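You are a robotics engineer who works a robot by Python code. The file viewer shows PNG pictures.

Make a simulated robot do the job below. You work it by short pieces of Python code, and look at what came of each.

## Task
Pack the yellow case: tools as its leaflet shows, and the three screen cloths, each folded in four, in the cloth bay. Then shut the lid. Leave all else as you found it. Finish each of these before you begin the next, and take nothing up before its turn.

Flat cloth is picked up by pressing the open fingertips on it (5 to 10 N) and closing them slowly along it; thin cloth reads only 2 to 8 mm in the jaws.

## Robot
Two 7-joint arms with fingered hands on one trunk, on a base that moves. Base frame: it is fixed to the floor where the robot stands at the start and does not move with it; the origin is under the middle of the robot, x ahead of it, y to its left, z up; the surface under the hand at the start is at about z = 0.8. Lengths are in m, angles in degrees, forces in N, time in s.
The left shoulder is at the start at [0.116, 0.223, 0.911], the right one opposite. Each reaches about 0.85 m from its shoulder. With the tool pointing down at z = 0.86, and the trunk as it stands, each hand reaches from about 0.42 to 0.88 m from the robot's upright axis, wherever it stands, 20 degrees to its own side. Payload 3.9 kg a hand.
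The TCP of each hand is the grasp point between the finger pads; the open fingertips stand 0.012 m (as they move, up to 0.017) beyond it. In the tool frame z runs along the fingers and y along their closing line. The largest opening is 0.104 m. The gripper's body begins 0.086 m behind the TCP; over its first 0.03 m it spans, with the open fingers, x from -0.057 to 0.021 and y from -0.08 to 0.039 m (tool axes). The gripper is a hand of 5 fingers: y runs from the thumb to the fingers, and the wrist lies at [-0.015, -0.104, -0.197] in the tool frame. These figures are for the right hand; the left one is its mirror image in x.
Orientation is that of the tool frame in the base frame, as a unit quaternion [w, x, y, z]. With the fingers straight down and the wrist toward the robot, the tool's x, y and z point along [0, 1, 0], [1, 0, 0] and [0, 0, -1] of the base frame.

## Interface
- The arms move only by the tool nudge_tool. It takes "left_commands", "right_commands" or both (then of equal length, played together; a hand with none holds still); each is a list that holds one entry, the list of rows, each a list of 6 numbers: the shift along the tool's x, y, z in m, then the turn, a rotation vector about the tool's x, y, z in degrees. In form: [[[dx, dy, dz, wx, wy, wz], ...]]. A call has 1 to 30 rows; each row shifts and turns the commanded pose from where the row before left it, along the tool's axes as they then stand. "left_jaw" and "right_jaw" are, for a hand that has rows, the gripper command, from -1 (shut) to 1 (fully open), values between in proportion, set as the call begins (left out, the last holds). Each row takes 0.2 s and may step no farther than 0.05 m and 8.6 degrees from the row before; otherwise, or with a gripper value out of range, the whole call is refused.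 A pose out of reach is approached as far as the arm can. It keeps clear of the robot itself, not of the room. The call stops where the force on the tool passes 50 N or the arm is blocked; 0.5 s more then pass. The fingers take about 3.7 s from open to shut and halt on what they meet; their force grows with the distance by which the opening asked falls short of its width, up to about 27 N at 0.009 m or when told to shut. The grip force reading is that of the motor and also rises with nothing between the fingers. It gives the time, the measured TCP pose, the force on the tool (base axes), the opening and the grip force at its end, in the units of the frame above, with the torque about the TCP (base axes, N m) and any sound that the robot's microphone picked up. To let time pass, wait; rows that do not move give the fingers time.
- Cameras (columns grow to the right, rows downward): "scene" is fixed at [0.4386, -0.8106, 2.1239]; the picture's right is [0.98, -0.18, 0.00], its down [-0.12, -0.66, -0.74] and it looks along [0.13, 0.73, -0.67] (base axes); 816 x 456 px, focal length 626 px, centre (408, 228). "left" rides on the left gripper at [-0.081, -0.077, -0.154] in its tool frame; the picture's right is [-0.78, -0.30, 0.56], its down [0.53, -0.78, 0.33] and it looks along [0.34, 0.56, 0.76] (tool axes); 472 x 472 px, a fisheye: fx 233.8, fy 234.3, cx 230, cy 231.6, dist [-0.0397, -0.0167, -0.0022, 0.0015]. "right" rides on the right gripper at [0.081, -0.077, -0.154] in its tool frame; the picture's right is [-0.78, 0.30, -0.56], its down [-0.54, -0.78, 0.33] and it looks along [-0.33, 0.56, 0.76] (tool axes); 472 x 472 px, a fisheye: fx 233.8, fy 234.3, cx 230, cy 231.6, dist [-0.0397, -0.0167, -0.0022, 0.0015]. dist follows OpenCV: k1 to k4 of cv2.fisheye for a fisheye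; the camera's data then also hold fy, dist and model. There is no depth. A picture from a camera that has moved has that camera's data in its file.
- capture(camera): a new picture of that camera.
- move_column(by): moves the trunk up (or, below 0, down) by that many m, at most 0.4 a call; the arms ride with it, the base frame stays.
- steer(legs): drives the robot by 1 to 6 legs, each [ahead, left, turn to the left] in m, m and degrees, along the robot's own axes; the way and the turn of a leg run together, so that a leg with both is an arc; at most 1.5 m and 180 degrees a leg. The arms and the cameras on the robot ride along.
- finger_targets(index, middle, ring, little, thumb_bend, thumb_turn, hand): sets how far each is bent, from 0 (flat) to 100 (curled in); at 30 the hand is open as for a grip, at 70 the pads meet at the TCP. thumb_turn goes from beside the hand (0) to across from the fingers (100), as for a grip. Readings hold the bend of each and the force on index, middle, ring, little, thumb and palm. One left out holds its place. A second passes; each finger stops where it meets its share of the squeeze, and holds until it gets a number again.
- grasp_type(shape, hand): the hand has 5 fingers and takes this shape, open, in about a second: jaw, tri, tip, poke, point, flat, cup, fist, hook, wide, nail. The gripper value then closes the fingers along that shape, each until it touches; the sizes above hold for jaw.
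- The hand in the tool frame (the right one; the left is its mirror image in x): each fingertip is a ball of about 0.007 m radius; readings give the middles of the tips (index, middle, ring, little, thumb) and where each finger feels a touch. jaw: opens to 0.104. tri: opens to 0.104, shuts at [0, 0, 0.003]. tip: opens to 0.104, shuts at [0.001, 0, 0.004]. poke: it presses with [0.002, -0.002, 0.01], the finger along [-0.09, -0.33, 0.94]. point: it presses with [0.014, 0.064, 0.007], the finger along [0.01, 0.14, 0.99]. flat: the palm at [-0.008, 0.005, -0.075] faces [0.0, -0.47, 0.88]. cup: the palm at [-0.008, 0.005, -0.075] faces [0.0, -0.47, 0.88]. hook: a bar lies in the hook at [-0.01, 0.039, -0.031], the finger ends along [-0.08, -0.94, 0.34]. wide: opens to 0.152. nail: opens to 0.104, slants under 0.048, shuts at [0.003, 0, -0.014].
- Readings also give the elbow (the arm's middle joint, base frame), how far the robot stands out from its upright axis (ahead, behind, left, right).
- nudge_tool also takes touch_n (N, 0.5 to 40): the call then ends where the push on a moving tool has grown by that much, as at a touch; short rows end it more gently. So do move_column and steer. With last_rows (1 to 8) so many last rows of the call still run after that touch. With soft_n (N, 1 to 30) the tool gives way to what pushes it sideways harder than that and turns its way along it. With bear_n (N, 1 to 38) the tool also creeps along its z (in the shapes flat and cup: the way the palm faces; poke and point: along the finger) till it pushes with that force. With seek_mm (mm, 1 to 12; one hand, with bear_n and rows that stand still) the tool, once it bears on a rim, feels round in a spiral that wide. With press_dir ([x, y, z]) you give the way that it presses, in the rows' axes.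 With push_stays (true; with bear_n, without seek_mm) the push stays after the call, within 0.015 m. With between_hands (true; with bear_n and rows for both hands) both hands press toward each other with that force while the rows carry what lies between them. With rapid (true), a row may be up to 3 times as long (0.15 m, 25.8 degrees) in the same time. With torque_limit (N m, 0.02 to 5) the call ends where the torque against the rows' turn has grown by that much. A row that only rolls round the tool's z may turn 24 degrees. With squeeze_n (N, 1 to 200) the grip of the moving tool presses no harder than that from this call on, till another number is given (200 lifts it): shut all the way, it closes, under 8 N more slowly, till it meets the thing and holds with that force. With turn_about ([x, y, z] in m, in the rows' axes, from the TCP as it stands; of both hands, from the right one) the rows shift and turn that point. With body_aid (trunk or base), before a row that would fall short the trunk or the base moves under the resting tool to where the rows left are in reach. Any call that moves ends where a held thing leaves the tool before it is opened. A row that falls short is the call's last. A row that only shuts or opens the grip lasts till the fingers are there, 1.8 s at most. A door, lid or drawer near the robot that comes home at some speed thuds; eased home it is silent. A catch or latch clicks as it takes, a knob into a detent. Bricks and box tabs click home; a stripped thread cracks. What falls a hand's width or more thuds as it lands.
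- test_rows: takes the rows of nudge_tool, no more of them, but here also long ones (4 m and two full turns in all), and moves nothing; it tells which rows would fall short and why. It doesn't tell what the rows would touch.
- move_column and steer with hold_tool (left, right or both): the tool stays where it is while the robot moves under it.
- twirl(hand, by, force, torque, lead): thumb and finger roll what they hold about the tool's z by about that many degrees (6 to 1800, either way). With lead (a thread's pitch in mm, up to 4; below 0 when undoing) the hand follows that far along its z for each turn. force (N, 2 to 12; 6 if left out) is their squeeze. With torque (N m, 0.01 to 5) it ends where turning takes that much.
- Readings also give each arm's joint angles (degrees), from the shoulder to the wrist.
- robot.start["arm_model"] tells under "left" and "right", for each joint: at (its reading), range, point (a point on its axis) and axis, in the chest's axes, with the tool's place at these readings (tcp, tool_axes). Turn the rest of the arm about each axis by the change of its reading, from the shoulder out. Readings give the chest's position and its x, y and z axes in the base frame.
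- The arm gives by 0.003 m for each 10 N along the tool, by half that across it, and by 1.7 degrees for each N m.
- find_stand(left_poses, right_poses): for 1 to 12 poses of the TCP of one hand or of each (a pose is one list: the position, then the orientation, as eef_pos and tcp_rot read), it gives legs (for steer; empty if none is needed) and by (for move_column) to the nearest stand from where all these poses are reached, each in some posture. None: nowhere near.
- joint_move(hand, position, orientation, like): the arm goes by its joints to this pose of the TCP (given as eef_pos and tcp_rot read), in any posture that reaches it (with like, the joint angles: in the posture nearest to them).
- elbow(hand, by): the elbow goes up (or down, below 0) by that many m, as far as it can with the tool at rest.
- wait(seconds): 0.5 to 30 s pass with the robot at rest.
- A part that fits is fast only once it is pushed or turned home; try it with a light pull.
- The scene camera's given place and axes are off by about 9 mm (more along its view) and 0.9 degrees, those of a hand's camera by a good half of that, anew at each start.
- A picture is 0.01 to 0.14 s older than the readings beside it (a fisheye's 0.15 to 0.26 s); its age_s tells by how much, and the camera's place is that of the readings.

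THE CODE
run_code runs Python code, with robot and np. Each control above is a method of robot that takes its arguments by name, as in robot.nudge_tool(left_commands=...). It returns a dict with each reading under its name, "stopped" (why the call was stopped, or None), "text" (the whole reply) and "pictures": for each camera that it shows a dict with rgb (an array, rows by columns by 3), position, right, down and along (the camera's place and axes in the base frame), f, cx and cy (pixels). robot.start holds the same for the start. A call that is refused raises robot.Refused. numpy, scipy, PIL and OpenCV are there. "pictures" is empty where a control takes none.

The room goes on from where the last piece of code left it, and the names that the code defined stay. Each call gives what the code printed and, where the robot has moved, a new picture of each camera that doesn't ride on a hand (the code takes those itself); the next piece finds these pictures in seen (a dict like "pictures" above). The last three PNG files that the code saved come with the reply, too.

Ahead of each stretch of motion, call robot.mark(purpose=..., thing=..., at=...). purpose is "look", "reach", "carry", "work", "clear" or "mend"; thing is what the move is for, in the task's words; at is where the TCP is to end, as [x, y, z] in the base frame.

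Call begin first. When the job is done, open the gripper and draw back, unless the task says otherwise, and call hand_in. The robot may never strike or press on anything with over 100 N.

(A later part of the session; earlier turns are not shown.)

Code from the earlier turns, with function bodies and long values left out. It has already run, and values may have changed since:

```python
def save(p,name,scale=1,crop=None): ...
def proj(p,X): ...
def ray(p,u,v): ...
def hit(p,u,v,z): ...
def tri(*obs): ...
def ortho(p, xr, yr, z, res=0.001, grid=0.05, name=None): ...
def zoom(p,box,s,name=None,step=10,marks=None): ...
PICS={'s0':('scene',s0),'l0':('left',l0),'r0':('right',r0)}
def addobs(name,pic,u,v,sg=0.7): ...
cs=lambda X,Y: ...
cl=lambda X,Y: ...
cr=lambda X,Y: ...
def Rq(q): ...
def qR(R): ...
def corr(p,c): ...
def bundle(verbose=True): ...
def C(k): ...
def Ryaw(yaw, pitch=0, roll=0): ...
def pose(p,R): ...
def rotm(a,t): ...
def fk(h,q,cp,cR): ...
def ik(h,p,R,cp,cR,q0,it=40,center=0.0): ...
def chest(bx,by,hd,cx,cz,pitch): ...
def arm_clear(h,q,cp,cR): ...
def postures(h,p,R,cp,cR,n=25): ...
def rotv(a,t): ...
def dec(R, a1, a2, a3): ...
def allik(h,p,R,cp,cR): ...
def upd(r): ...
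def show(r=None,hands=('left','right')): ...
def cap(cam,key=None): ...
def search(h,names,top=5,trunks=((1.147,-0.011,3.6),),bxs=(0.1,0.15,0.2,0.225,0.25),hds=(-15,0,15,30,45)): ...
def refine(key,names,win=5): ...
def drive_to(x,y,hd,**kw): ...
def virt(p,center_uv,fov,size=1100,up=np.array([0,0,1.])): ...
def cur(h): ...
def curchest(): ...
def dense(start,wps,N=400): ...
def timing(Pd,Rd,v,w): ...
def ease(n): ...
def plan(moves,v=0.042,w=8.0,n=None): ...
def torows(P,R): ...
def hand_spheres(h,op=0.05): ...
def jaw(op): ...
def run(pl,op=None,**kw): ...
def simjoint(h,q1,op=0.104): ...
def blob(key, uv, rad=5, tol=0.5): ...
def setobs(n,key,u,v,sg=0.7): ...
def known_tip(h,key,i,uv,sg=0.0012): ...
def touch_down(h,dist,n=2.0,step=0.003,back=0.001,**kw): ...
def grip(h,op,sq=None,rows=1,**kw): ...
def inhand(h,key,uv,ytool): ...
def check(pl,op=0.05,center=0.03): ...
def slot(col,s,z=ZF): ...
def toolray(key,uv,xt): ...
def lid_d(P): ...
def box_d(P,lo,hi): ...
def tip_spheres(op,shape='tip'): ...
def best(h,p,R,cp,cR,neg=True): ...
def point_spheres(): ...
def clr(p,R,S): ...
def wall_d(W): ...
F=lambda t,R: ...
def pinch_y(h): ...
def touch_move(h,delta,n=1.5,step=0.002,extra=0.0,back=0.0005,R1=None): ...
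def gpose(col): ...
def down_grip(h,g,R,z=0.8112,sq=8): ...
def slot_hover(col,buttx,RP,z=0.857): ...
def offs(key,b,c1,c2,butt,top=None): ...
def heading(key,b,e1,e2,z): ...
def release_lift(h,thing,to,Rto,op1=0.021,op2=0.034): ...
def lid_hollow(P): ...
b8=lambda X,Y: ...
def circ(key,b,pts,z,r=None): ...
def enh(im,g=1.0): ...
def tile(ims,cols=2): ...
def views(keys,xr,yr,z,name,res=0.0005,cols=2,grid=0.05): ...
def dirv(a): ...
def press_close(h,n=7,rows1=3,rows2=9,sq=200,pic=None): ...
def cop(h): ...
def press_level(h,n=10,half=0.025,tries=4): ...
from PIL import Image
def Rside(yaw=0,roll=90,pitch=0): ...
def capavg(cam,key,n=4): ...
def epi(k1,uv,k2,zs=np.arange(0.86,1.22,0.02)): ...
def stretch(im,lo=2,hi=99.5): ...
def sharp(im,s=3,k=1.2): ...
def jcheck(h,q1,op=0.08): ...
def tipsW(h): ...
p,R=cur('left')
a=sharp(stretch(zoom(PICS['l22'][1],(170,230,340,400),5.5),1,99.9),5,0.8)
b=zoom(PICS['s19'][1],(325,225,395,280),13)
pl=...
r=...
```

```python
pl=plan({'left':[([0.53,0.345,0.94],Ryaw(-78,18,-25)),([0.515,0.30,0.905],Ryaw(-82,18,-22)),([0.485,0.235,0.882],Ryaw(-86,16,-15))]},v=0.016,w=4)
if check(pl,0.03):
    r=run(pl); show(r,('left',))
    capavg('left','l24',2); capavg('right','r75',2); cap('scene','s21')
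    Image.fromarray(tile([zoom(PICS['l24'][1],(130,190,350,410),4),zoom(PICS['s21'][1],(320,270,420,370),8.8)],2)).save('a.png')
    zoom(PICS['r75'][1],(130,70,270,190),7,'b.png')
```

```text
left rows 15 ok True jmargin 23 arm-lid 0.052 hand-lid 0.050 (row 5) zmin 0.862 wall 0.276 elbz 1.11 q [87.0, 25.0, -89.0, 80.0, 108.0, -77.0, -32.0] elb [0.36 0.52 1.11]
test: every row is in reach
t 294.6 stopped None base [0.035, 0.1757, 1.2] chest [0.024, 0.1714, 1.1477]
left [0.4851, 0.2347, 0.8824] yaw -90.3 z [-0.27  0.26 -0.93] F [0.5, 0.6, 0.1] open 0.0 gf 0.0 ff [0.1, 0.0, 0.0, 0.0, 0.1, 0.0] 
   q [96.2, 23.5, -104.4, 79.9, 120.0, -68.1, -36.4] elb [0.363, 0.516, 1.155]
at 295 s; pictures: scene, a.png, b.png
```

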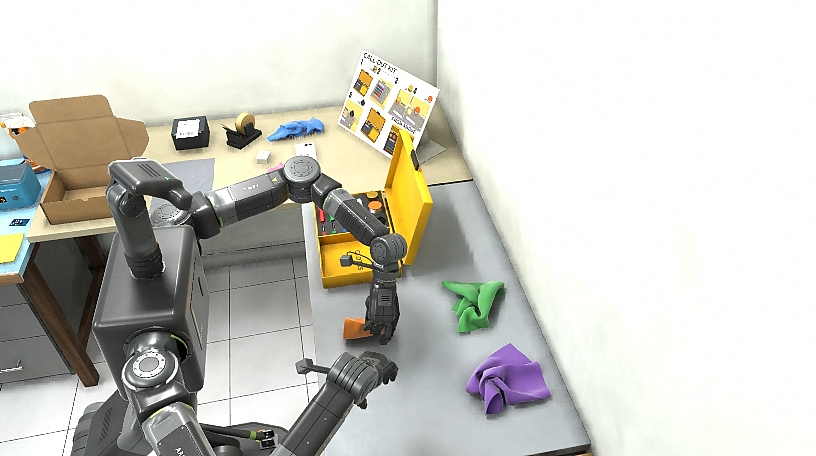

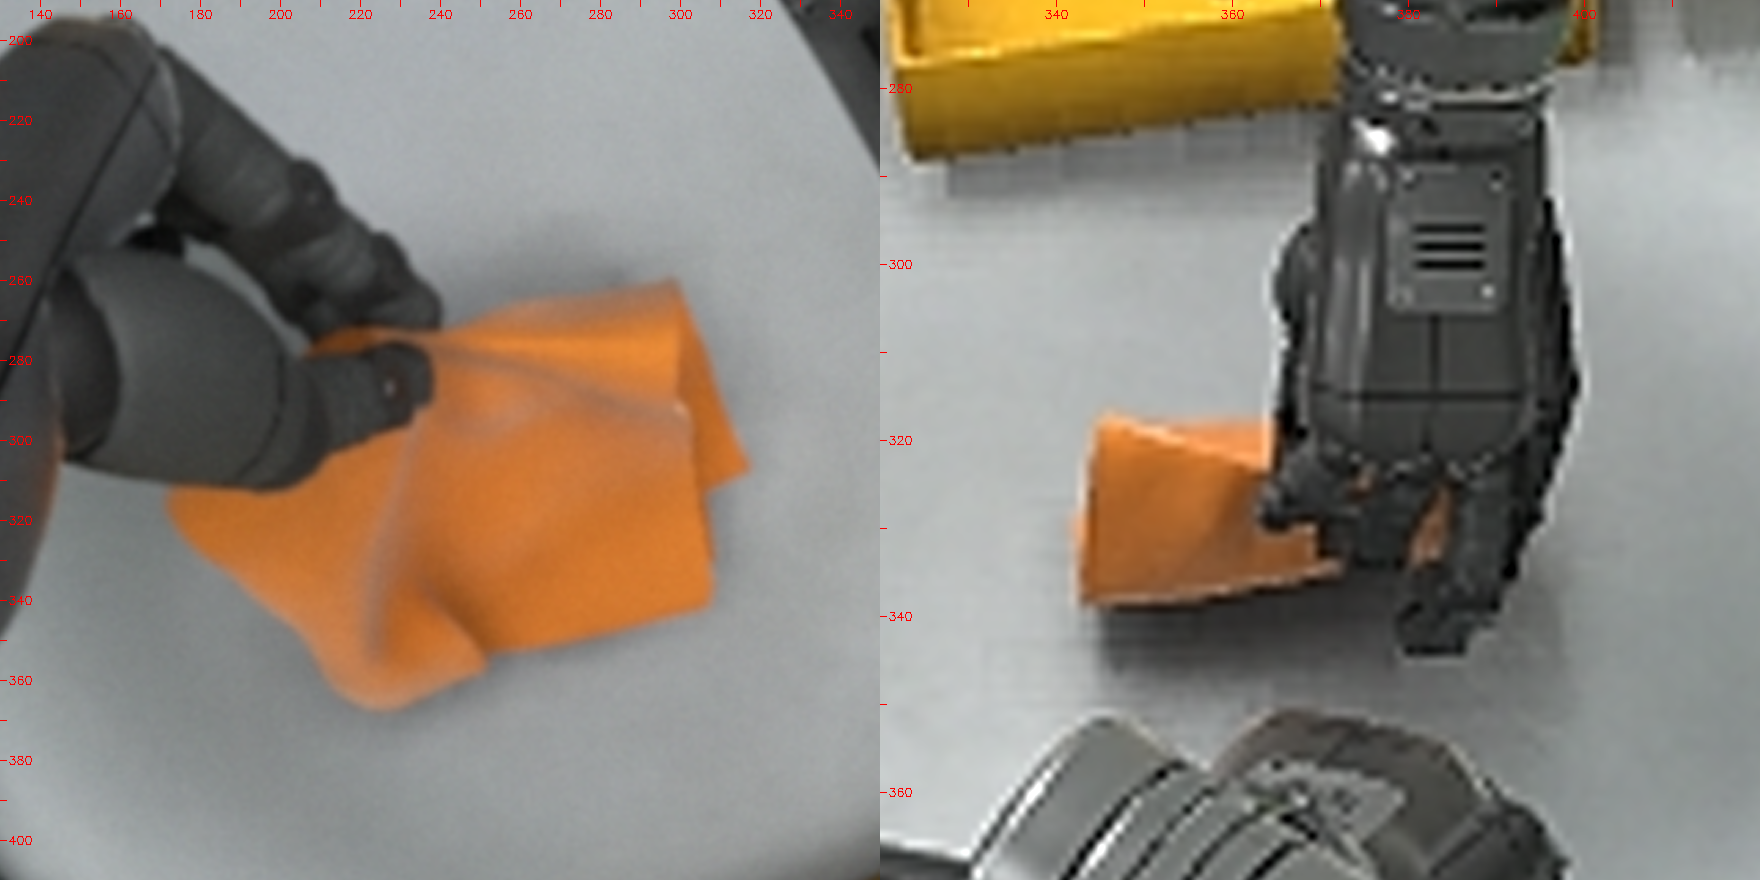

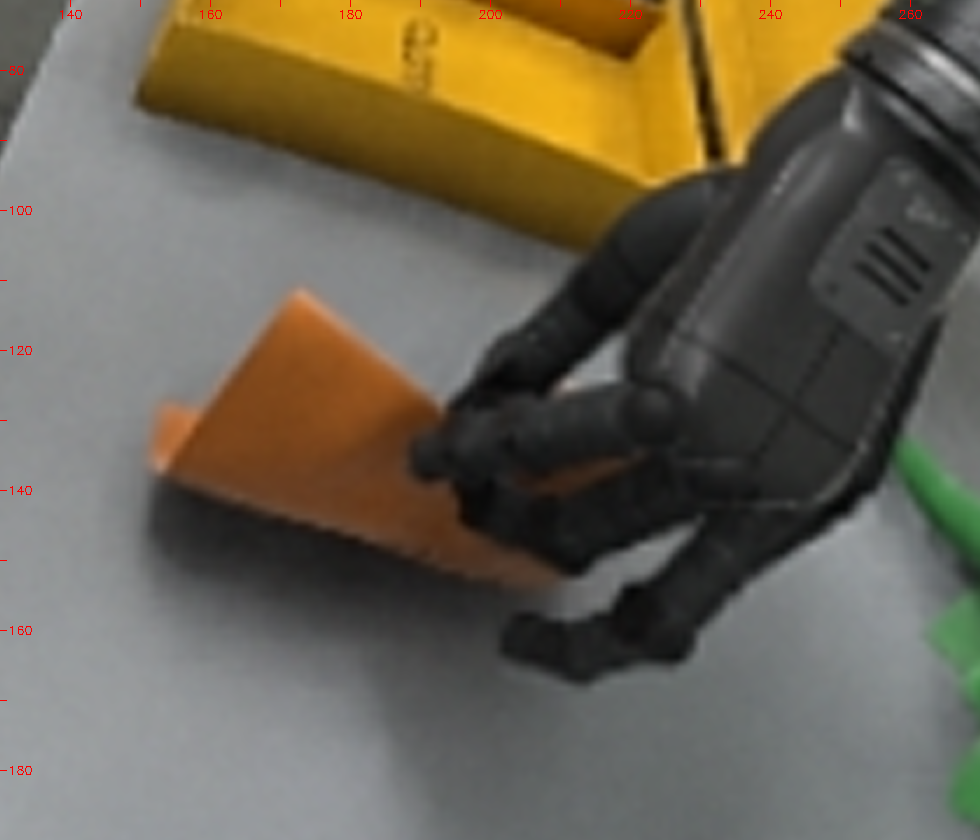

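```python
pl=plan({'left':[([0.47,0.185,0.855],Ryaw(-88,12,-7)),([0.465,0.145,0.835],Ryaw(-90,8,0))]},v=0.016,w=4)
if check(pl,0.03):
    r=run(pl); show(r,('left',))
    capavg('left','l25',2); capavg('right','r76',2); cap('scene','s22')
    Image.fromarray(tile([zoom(PICS['l25'][1],(130,190,350,410),4),zoom(PICS['r76'][1],(120,100,260,240),6.3)],2)).save('a.png')
    views(['l25','r76'],(0.36,0.58),(0.08,0.32),0.81,'b.png',res=0.0003)
```

```text
left rows 8 ok True jmargin 44 arm-lid 0.161 hand-lid 0.168 (row 0) zmin 0.820 wall 0.349 elbz 1.11 q [87.0, 21.0, -99.0, 93.0, 95.0, -51.0, -23.0] elb [0.37 0.5  1.11]
test: every row is in reach
t 296.9 stopped None base [0.035, 0.1757, 1.2] chest [0.0239, 0.1712, 1.1473]
left [0.4652, 0.1453, 0.834] yaw -90.3 z [ 0.    0.14 -0.99] F [0.2, 0.8, -0.4] open 0.0 gf 0.0 ff [0.0, 0.1, 0.0, 0.0, 0.0, 0.1] 
   q [94.8, 18.3, -109.8, 92.1, 102.8, -43.3, -24.9] elb [0.373, 0.488, 1.146]
at 297 s; pictures: scene, a.png, b.png
```

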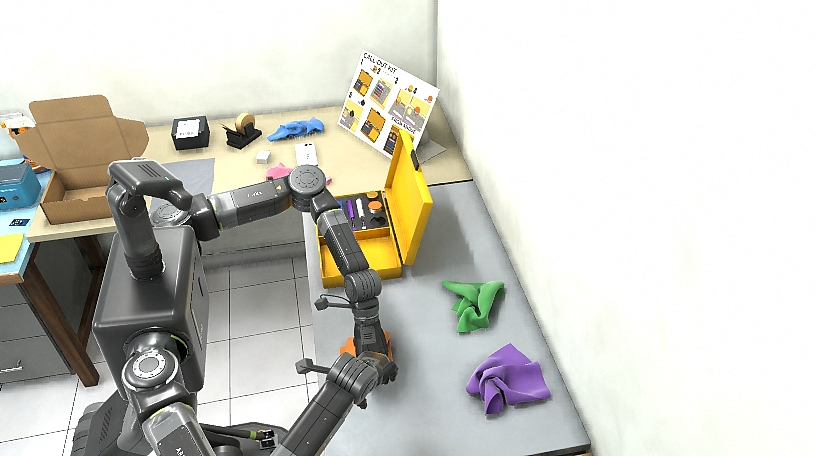

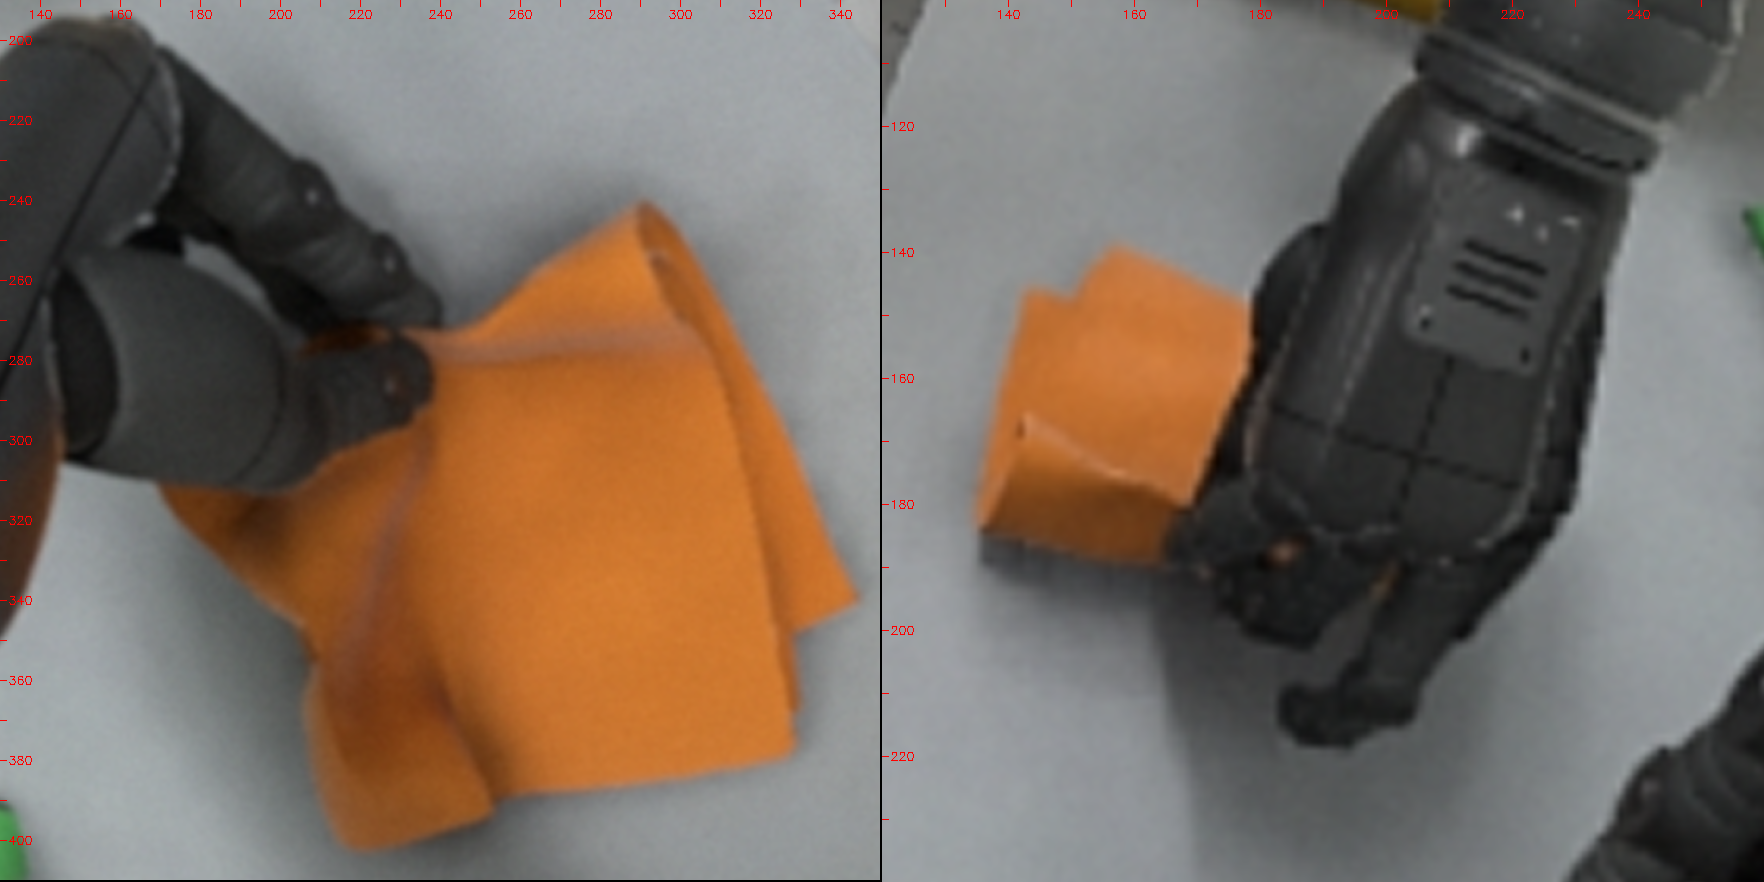

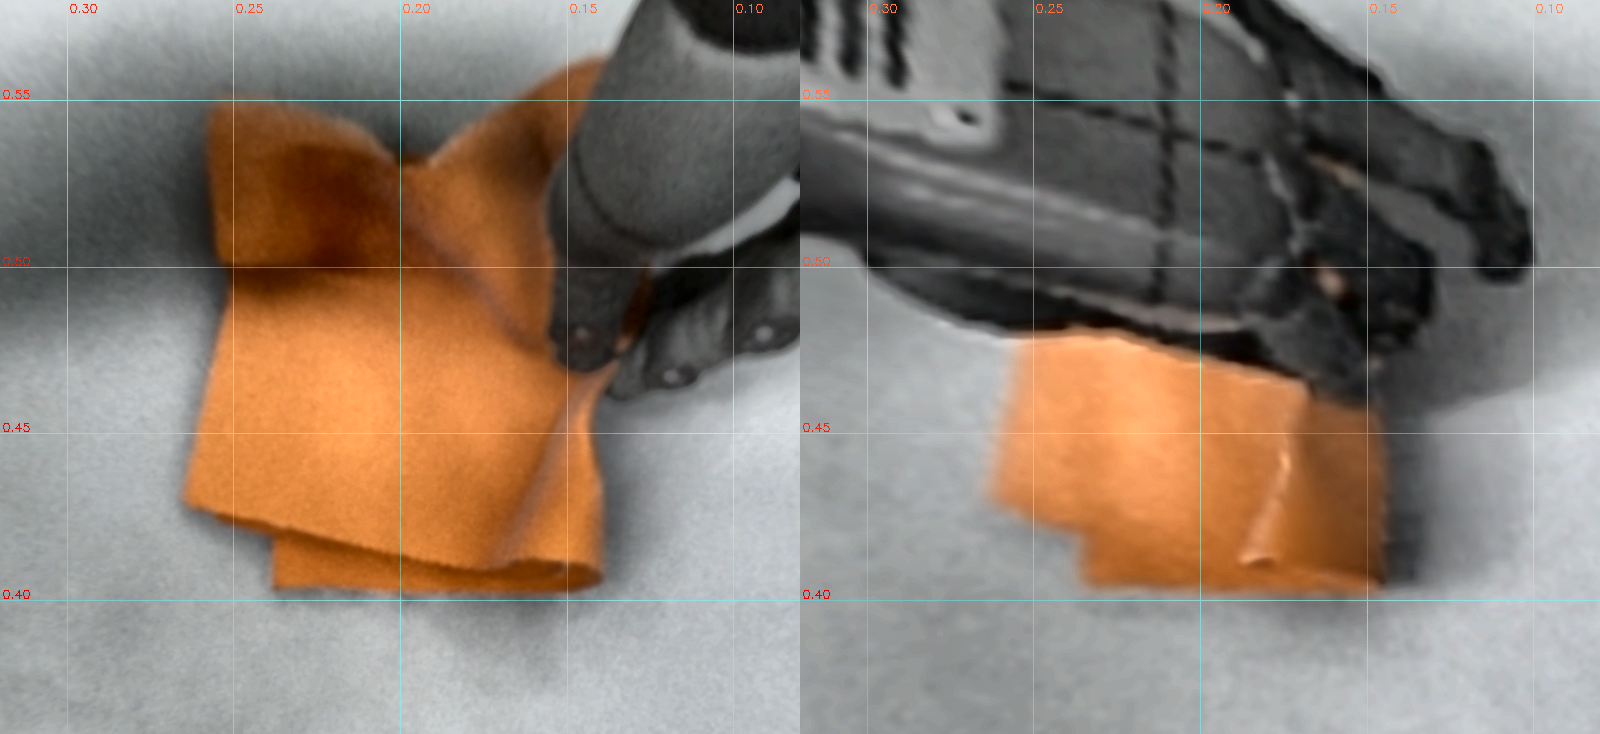

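```python
cp,cR=curchest()
def bestneg(h,p,R,cp,cR,sign=1):
    o=allik(h,np.array(p),R,cp,cR)
    if o is None: return None
    k=(o['Q'][:,5]<0)&(o['Q'][:,0]>0)&(o['Q'][:,6]>-100)&(o['E'][:,2]>0.95)
    if not k.any(): return None
    i=np.argmax(np.where(k,o['m'],-1)); return int(o['m'][i]),o['Q'][i].round().astype(int).tolist(),o['E'][i].round(2).tolist()
for p in ([0.52,0.1,0.84],[0.58,0.15,0.84],[0.57,0.25,0.84],[0.52,0.35,0.86],[0.5,0.47,0.88],[0.49,0.6,0.84]):
    for psi in (0,30,60,90):
        print(p,psi,bestneg('left',p,Ryaw(psi,0),cp,cR))
```

```text
[0.52, 0.1, 0.84] 0 (28, [78, 6, -92, 92, 38, -85, 89], [0.37, 0.41, 1.06])
[0.52, 0.1, 0.84] 30 (17, [86, -5, -101, 81, 51, -96, 117], [0.38, 0.35, 1.1])
[0.52, 0.1, 0.84] 60 (8, [85, -15, -100, 62, 61, -106, 135], [0.37, 0.3, 1.1])
[0.52, 0.1, 0.84] 90 None
[0.58, 0.15, 0.84] 0 (34, [79, 12, -90, 86, 40, -77, 79], [0.37, 0.45, 1.06])
[0.58, 0.15, 0.84] 30 (24, [86, 1, -100, 76, 50, -89, 108], [0.38, 0.39, 1.1])
[0.58, 0.15, 0.84] 60 (13, [86, -10, -99, 56, 58, -101, 126], [0.37, 0.33, 1.1])
[0.58, 0.15, 0.84] 90 None
[0.57, 0.25, 0.84] 0 (44, [86, 28, -99, 99, 44, -69, 82], [0.35, 0.54, 1.1])
[0.57, 0.25, 0.84] 30 (33, [95, 16, -111, 92, 54, -82, 114], [0.37, 0.47, 1.15])
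[0.57, 0.25, 0.84] 60 (26, [100, 4, -121, 78, 76, -87, 135], [0.38, 0.41, 1.18])
[0.57, 0.25, 0.84] 90 (18, [98, -4, -122, 59, 92, -97, 149], [0.38, 0.36, 1.16])
[0.52, 0.35, 0.86] 0 (27, [50, 42, -52, 116, 32, -86, 55], [0.25, 0.6, 0.98])
[0.52, 0.35, 0.86] 30 (31, [99, 36, -113, 112, 50, -83, 114], [0.33, 0.58, 1.16])
[0.52, 0.35, 0.86] 60 (24, [104, 24, -120, 102, 69, -91, 139], [0.36, 0.52, 1.19])
[0.52, 0.35, 0.86] 90 (15, [110, 12, -131, 88, 95, -89, 157], [0.37, 0.46, 1.23])
[0.5, 0.47, 0.88] 0 (24, [29, 49, -21, 119, 40, -85, 34], [0.16, 0.64, 0.96])
[0.5, 0.47, 0.88] 30 (24, [68, 60, -72, 120, 40, -90, 86], [0.22, 0.67, 1.07])
[0.5, 0.47, 0.88] 60 (25, [108, 46, -121, 112, 61, -89, 129], [0.29, 0.62, 1.2])
[0.5, 0.47, 0.88] 90 (20, [110, 36, -126, 100, 81, -95, 150], [0.32, 0.58, 1.21])
[0.49, 0.6, 0.84] 0 (37, [11, 55, 1, 107, 50, -71, 13], [0.09, 0.66, 0.96])
[0.49, 0.6, 0.84] 30 (32, [17, 56, -12, 112, 31, -83, 52], [0.12, 0.66, 0.97])
[0.49, 0.6, 0.84] 60 (33, [96, 66, -114, 108, 48, -81, 112], [0.2, 0.69, 1.15])
[0.49, 0.6, 0.84] 90 (23, [101, 55, -121, 98, 64, -91, 136], [0.25, 0.66, 1.16])
at 297 s; pictures: none, as the robot has not moved
```

```python
robot.mark(purpose='carry',thing='orange screen cloth',at=[0.52,0.60,0.855])
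WL=[([0.478,0.112,0.833],Ryaw(-48,6)),([0.515,0.10,0.832],Ryaw(-6,4)),([0.558,0.118,0.832],Ryaw(20,4)),([0.585,0.165,0.832],Ryaw(42,4)),([0.585,0.23,0.833],Ryaw(64,4)),([0.555,0.305,0.835],Ryaw(80,4)),([0.532,0.37,0.84],Ryaw(88,4))]
pl=plan({'left':WL},v=0.022,w=6)
n=len(pl['left'][0])-1; print(n)
pr=plan({'right':[([0.43,-0.17,1.05],Ryaw(60))]},v=0.025)['right']; k=len(pr[0]); print(k)
pl['right']=(np.r_[pr[0],[pr[0][-1]]*(n+1-k)],np.r_[pr[1],[pr[1][-1]]*(n+1-k)])
def handgap(pl,ops=(0.04,0.05)):
    SL=hand_spheres('left',ops[0]); SR=hand_spheres('right',ops[1]); out=[]
    for i in range(len(pl['left'][0])):
        A=pl['left'][0][i]+SL[:,:3]@pl['left'][1][i].T; B=pl['right'][0][i]+SR[:,:3]@pl['right'][1][i].T
        out.append((np.linalg.norm(A[:,None]-B[None],axis=2)-SL[:,3][:,None]-SR[:,3][None]).min())
    return np.array(out)
print(handgap(pl).round(2))
ok=check(pl,0.04)
```

```text
34
9
[0.12 0.13 0.14 0.16 0.18 0.2  0.22 0.23 0.22 0.21 0.19 0.18 0.16 0.15
 0.14 0.13 0.12 0.12 0.13 0.14 0.15 0.17 0.19 0.2  0.21 0.22 0.24 0.25
 0.27 0.28 0.3  0.32 0.34 0.35 0.36]
left rows 34 ok True jmargin 2 arm-lid 0.141 hand-lid 0.082 (row 34) zmin 0.818 wall 0.291 elbz 1.06 q [80.0, 27.0, -88.0, 87.0, 60.0, -113.0, 145.0] elb [0.35 0.53 1.07]
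right rows 34 ok True jmargin 31 arm-lid 0.561 hand-lid 0.490 (row 0) zmin 0.988 wall 0.420 elbz 1.14 q [83.0, 84.0, -58.0, 108.0, 115.0, -79.0, -33.0] elb [ 0.13 -0.38  1.14]
test: every row is in reach
at 297 s; pictures: scene
```

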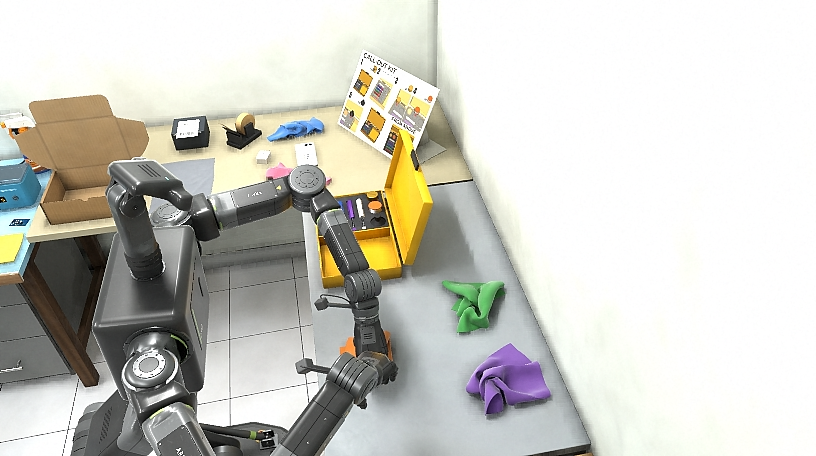

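```python
P,R=pl['left']; P2=list(P[::2]); R2=list(R[::2])
for p,r in [([0.522,0.41,0.872],Ryaw(90,3)),([0.52,0.49,0.875],Ryaw(91,2)),([0.518,0.60,0.855],Ryaw(91,0))]: P2.append(np.array(p)); R2.append(r)
t=robot.test_rows(left_commands=[torows(P2,R2)])['text']; print(t[:600])
if 'short' not in t:
    r=run(pl); show(r)
    capavg('left','l26',2); capavg('right','r77',2); cap('scene','s23')
    Image.fromarray(tile([zoom(PICS['l26'][1],(130,190,350,410),4),zoom(PICS['s23'][1],(330,250,430,350),8.8)],2)).save('a.png')
```

```text
every row is in reach
left fingertips at the last pose, as now bent (base frame): [[0.523, 0.606, 0.85], [0.506, 0.605, 0.851], [0.487, 0.646, 0.856], [0.473, 0.645, 0.869], [0.516, 0.594, 0.852]]
t 305.3 stopped None base [0.035, 0.1757, 1.2] chest [0.0235, 0.1713, 1.1474]
left [0.5311, 0.3706, 0.8405] yaw 88.3 z [-0.   -0.07 -1.  ] F [0.0, 0.2, -0.1] open 0.0 gf 0.2 ff [0.1, 0.0, 0.0, 0.1, 0.1, 0.1] 
   q [92.4, 25.6, -106.6, 88.4, 73.4, -102.0, 150.9] elb [0.359, 0.527, 1.134]
right [0.4307, -0.1693, 1.0509] yaw 60.0 z [-0.  0. -1.] F [0.1, -0.3, 0.1] open 0.0486 gf 0.1 ff [0.1, 0.0, 0.0, 0.0, 0.0, 0.1] 
   q [89.5, 84.2, -66.4, 107.9, 116.3, -77.7, -32.9] elb [0.125, -0.372, 1.15]
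at 306 s; pictures: scene, a.png
```

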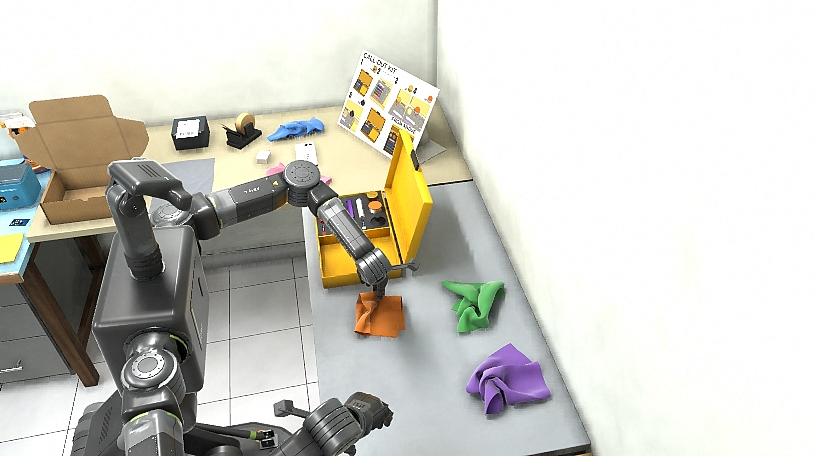

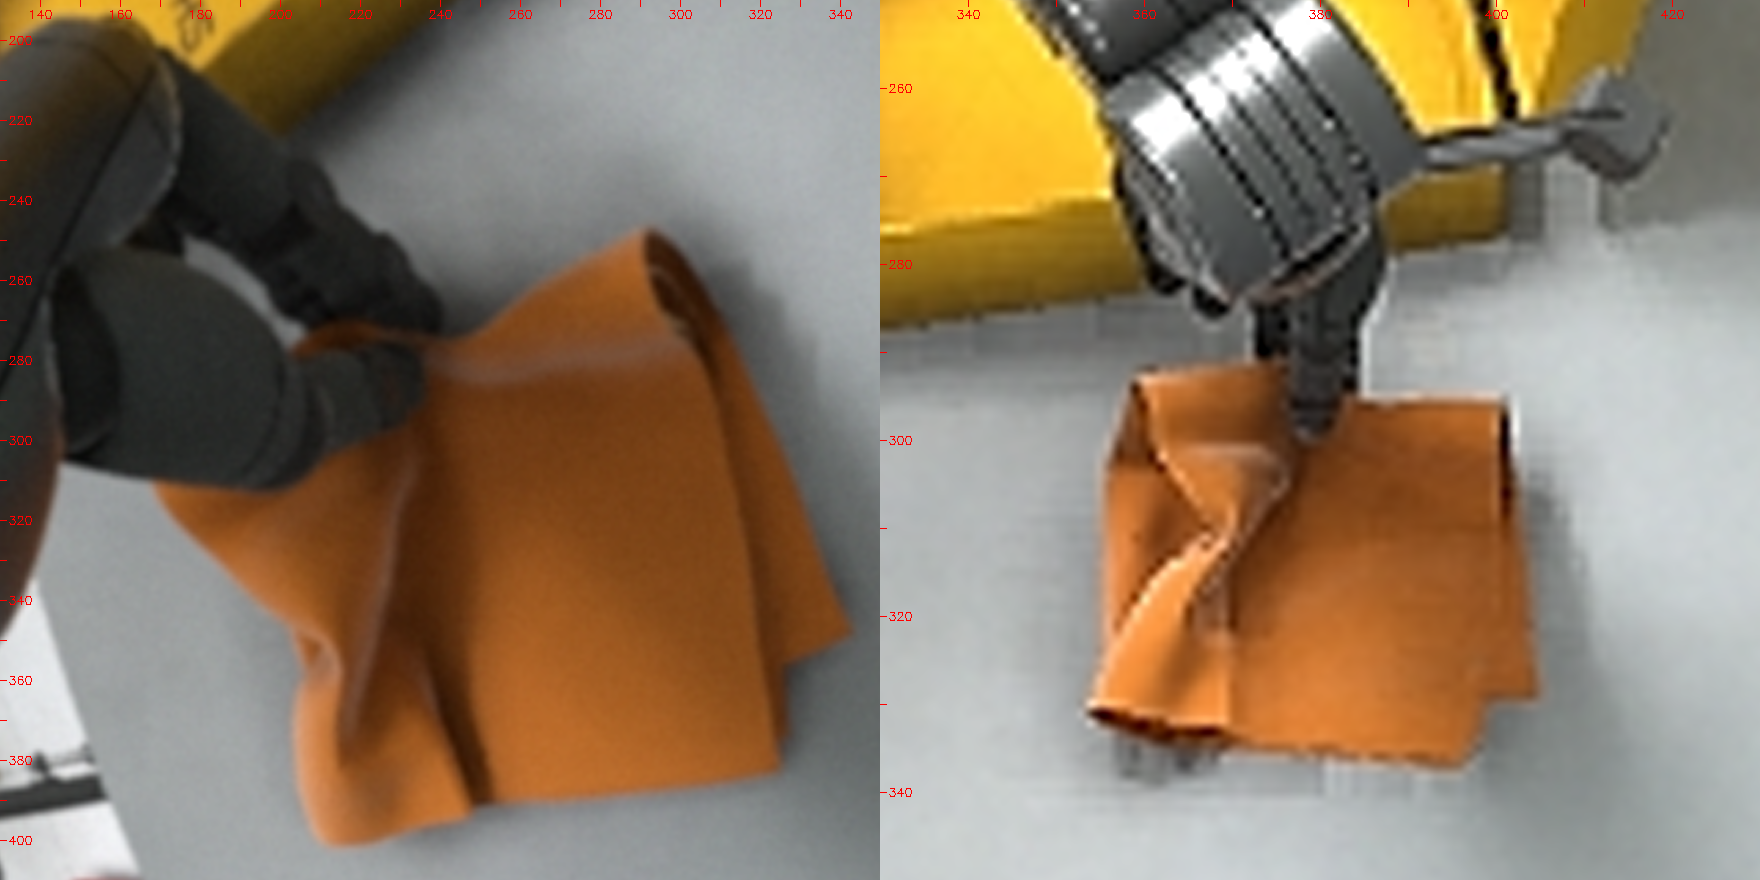

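```python
WL=[([0.52,0.412,0.872],Ryaw(90,4)),([0.513,0.48,0.877],Ryaw(91,3)),([0.51,0.55,0.866],Ryaw(91,2)),([0.509,0.606,0.857],Ryaw(91,0))]
pl=plan({'left':WL},v=0.014,w=4)
if check(pl,0.06):
    r=run(pl); show(r,('left',))
    capavg('left','l27',2); cap('scene','s24')
    Image.fromarray(tile([zoom(PICS['l27'][1],(130,190,370,430),3.7),zoom(PICS['s24'][1],(315,200,415,300),8.8)],2)).save('a.png')
```

```text
left rows 20 ok True jmargin 10 arm-lid 0.104 hand-lid 0.036 (row 20) zmin 0.826 wall 0.309 elbz 1.13 q [91.0, 56.0, -103.0, 93.0, 59.0, -99.0, 129.0] elb [0.25 0.66 1.13]
test: every row is in reach
t 310.1 stopped None base [0.035, 0.1757, 1.2] chest [0.0228, 0.1724, 1.1486]
left [0.509, 0.6064, 0.8565] yaw 90.8 z [ 0.   -0.01 -1.  ] F [0.1, 0.4, -0.4] open 0.0 gf 0.0 ff [0.1, 0.0, 0.1, 0.0, 0.1, 0.0] 
   q [97.7, 55.3, -112.5, 94.2, 62.7, -94.6, 131.6] elb [0.254, 0.659, 1.154]
at 310 s; pictures: scene, a.png
```

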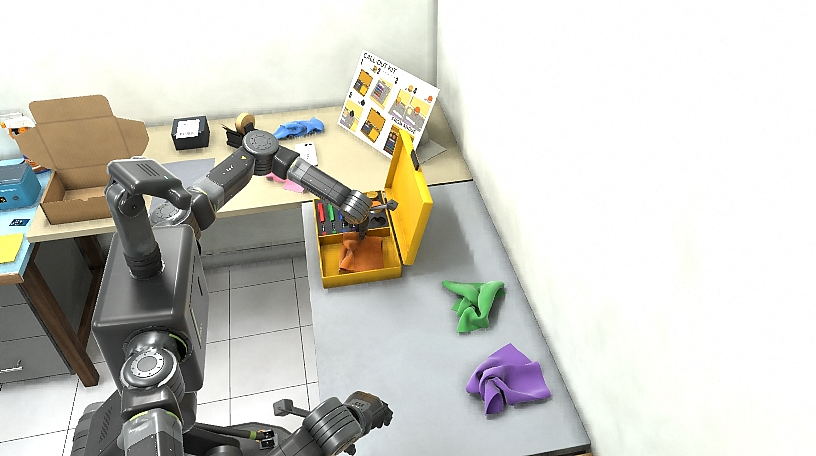

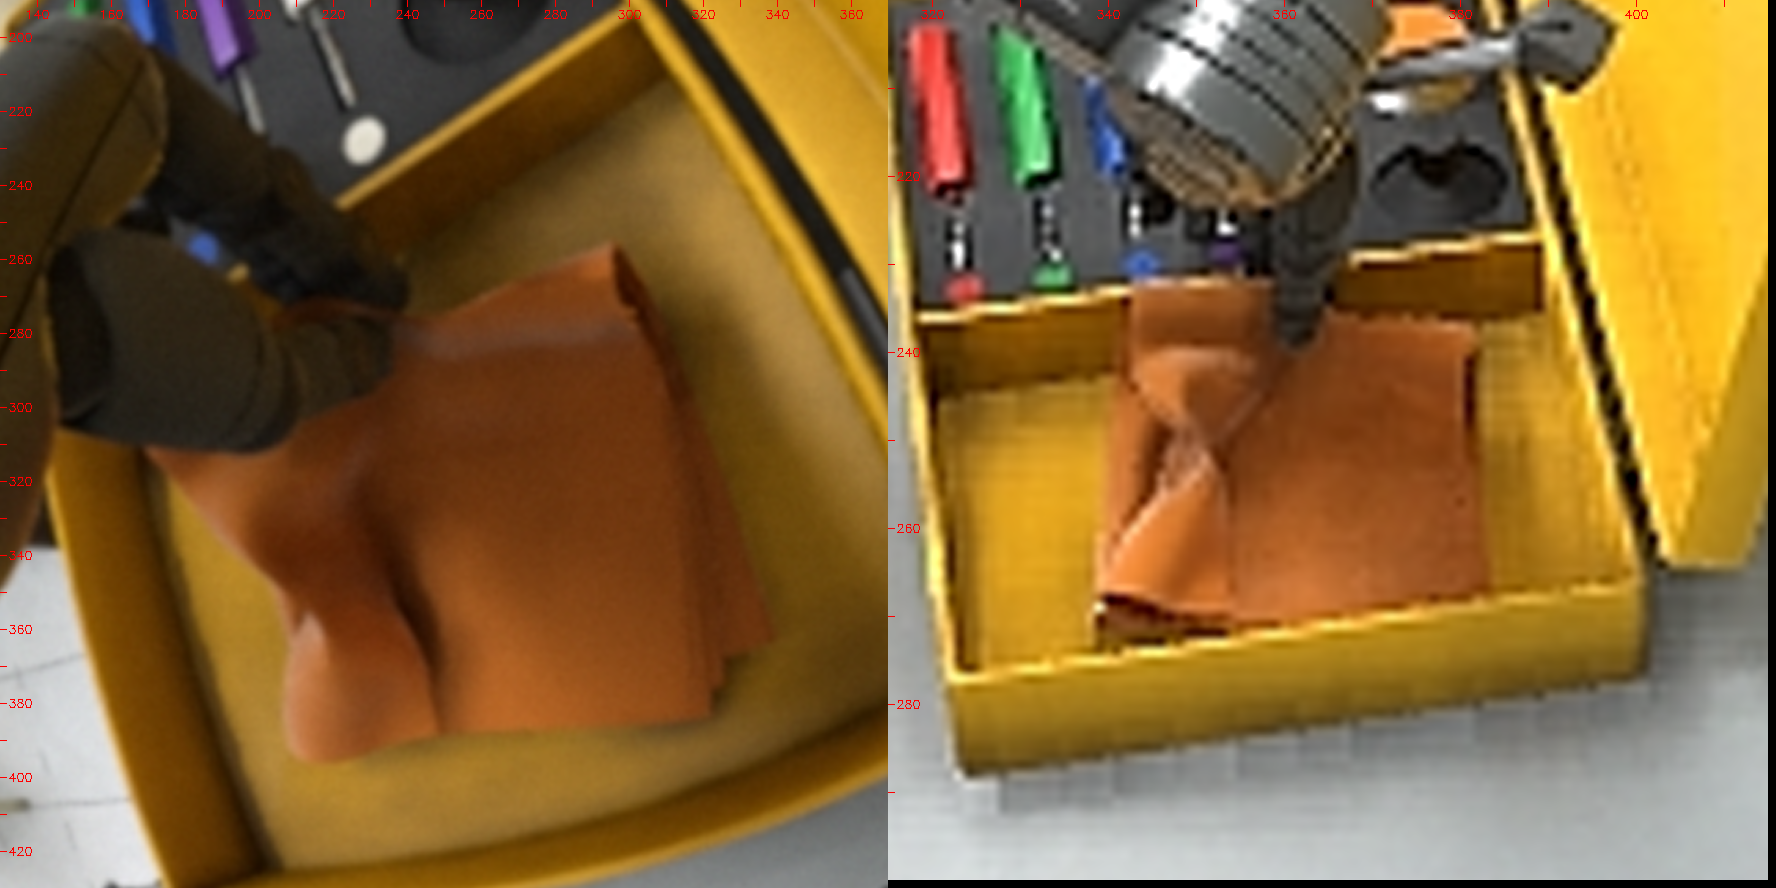

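```python
robot.mark(purpose='clear',thing='orange screen cloth',at=[0.49,0.56,0.95])
r=upd(robot.nudge_tool(left_commands=[[[0]*6]*4],left_jaw=jaw(0.028)))
pl=plan({'left':[([0.507,0.605,0.89],Ryaw(88)),([0.485,0.565,0.94],Ryaw(50))]},v=0.025)
if check(pl,0.03):
    r=run(pl); show(r,('left',))
    capavg('left','l28',3); capavg('scene','s25',2)
    Image.fromarray(tile([sharp(zoom(PICS['l28'][1],(170,210,370,410),4.4),4,0.7),zoom(PICS['s25'][1],(315,200,415,300),8.8)],2)).save('a.png')
    views(['l28','s25'],(0.37,0.62),(0.44,0.67),0.81,'b.png',res=0.0003)
```

```text
left rows 8 ok True jmargin 16 arm-lid 0.105 hand-lid 0.037 (row 0) zmin 0.845 wall 0.328 elbz 1.15 q [103.0, 69.0, -103.0, 117.0, 55.0, -90.0, 98.0] elb [0.18 0.7  1.17]
test: every row is in reach
t 314.8 stopped None base [0.035, 0.1757, 1.2] chest [0.0225, 0.1724, 1.1479]
left [0.4863, 0.5641, 0.9392] yaw 50.1 z [-0.    0.01 -1.  ] F [-0.2, 0.4, -0.1] open 0.0273 gf 0.1 ff [0.0, 0.0, 0.0, 0.1, 0.0, 0.1] 
   q [109.5, 68.1, -110.9, 117.1, 55.7, -88.0, 99.9] elb [0.187, 0.696, 1.178]
at 315 s; pictures: scene, a.png, b.png
```

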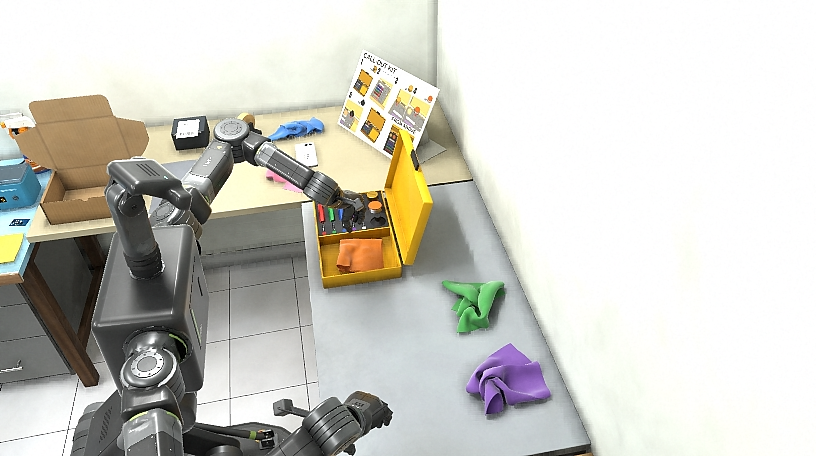

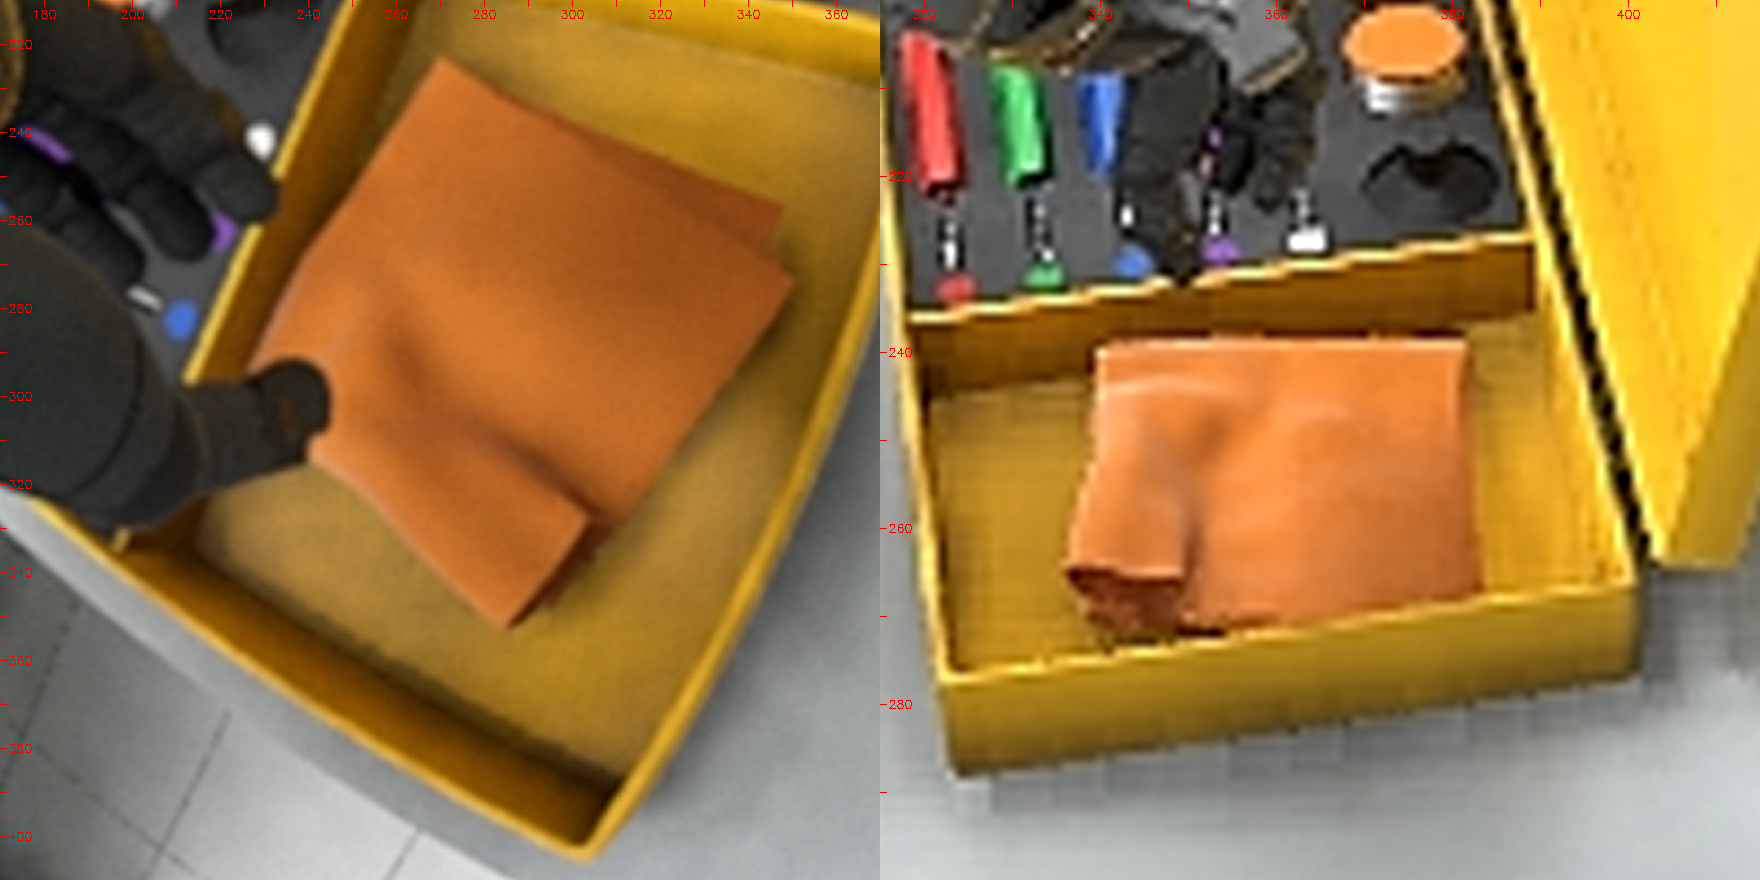

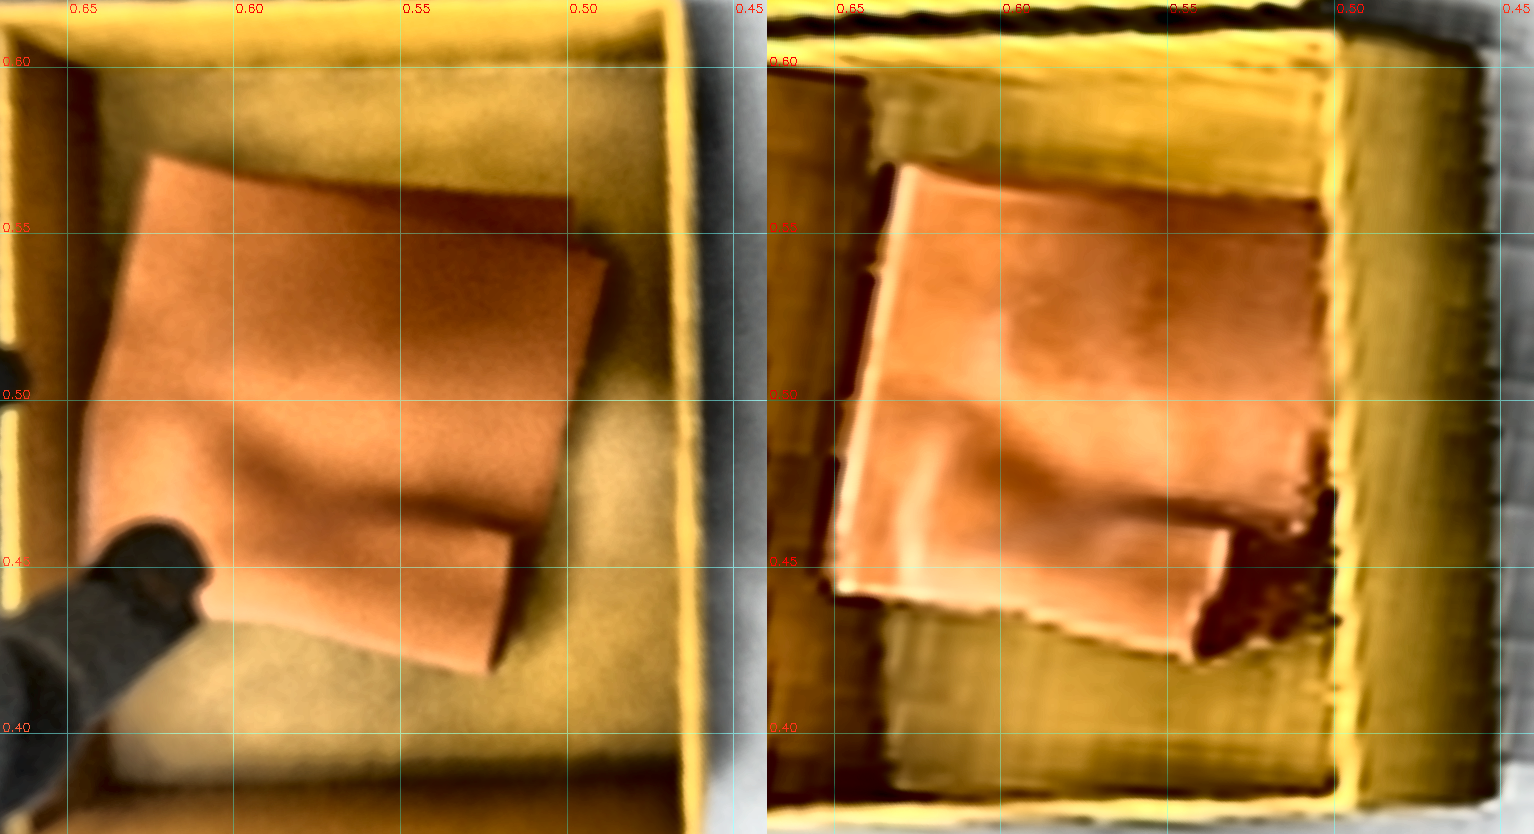

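```python
capavg('scene','s26',4); capavg('right','r78',3)
a=sharp(zoom(PICS['s26'][1],(435,272,515,342),11),6,0.6); b=sharp(zoom(PICS['s26'][1],(460,336,556,420),9.2),6,0.6)
Image.fromarray(tile([a,b],2)).save('a.png')
views(['s26','l10','l9'],(0.68,0.93),(0.20,0.45),0.805,'b.png',res=0.00042,cols=3)
views(['s26','l10','l9'],(0.68,0.93),(-0.05,0.20),0.805,'c.png',res=0.00042,cols=3)
```

```text
at 315 s; pictures: a.png, b.png, c.png
```

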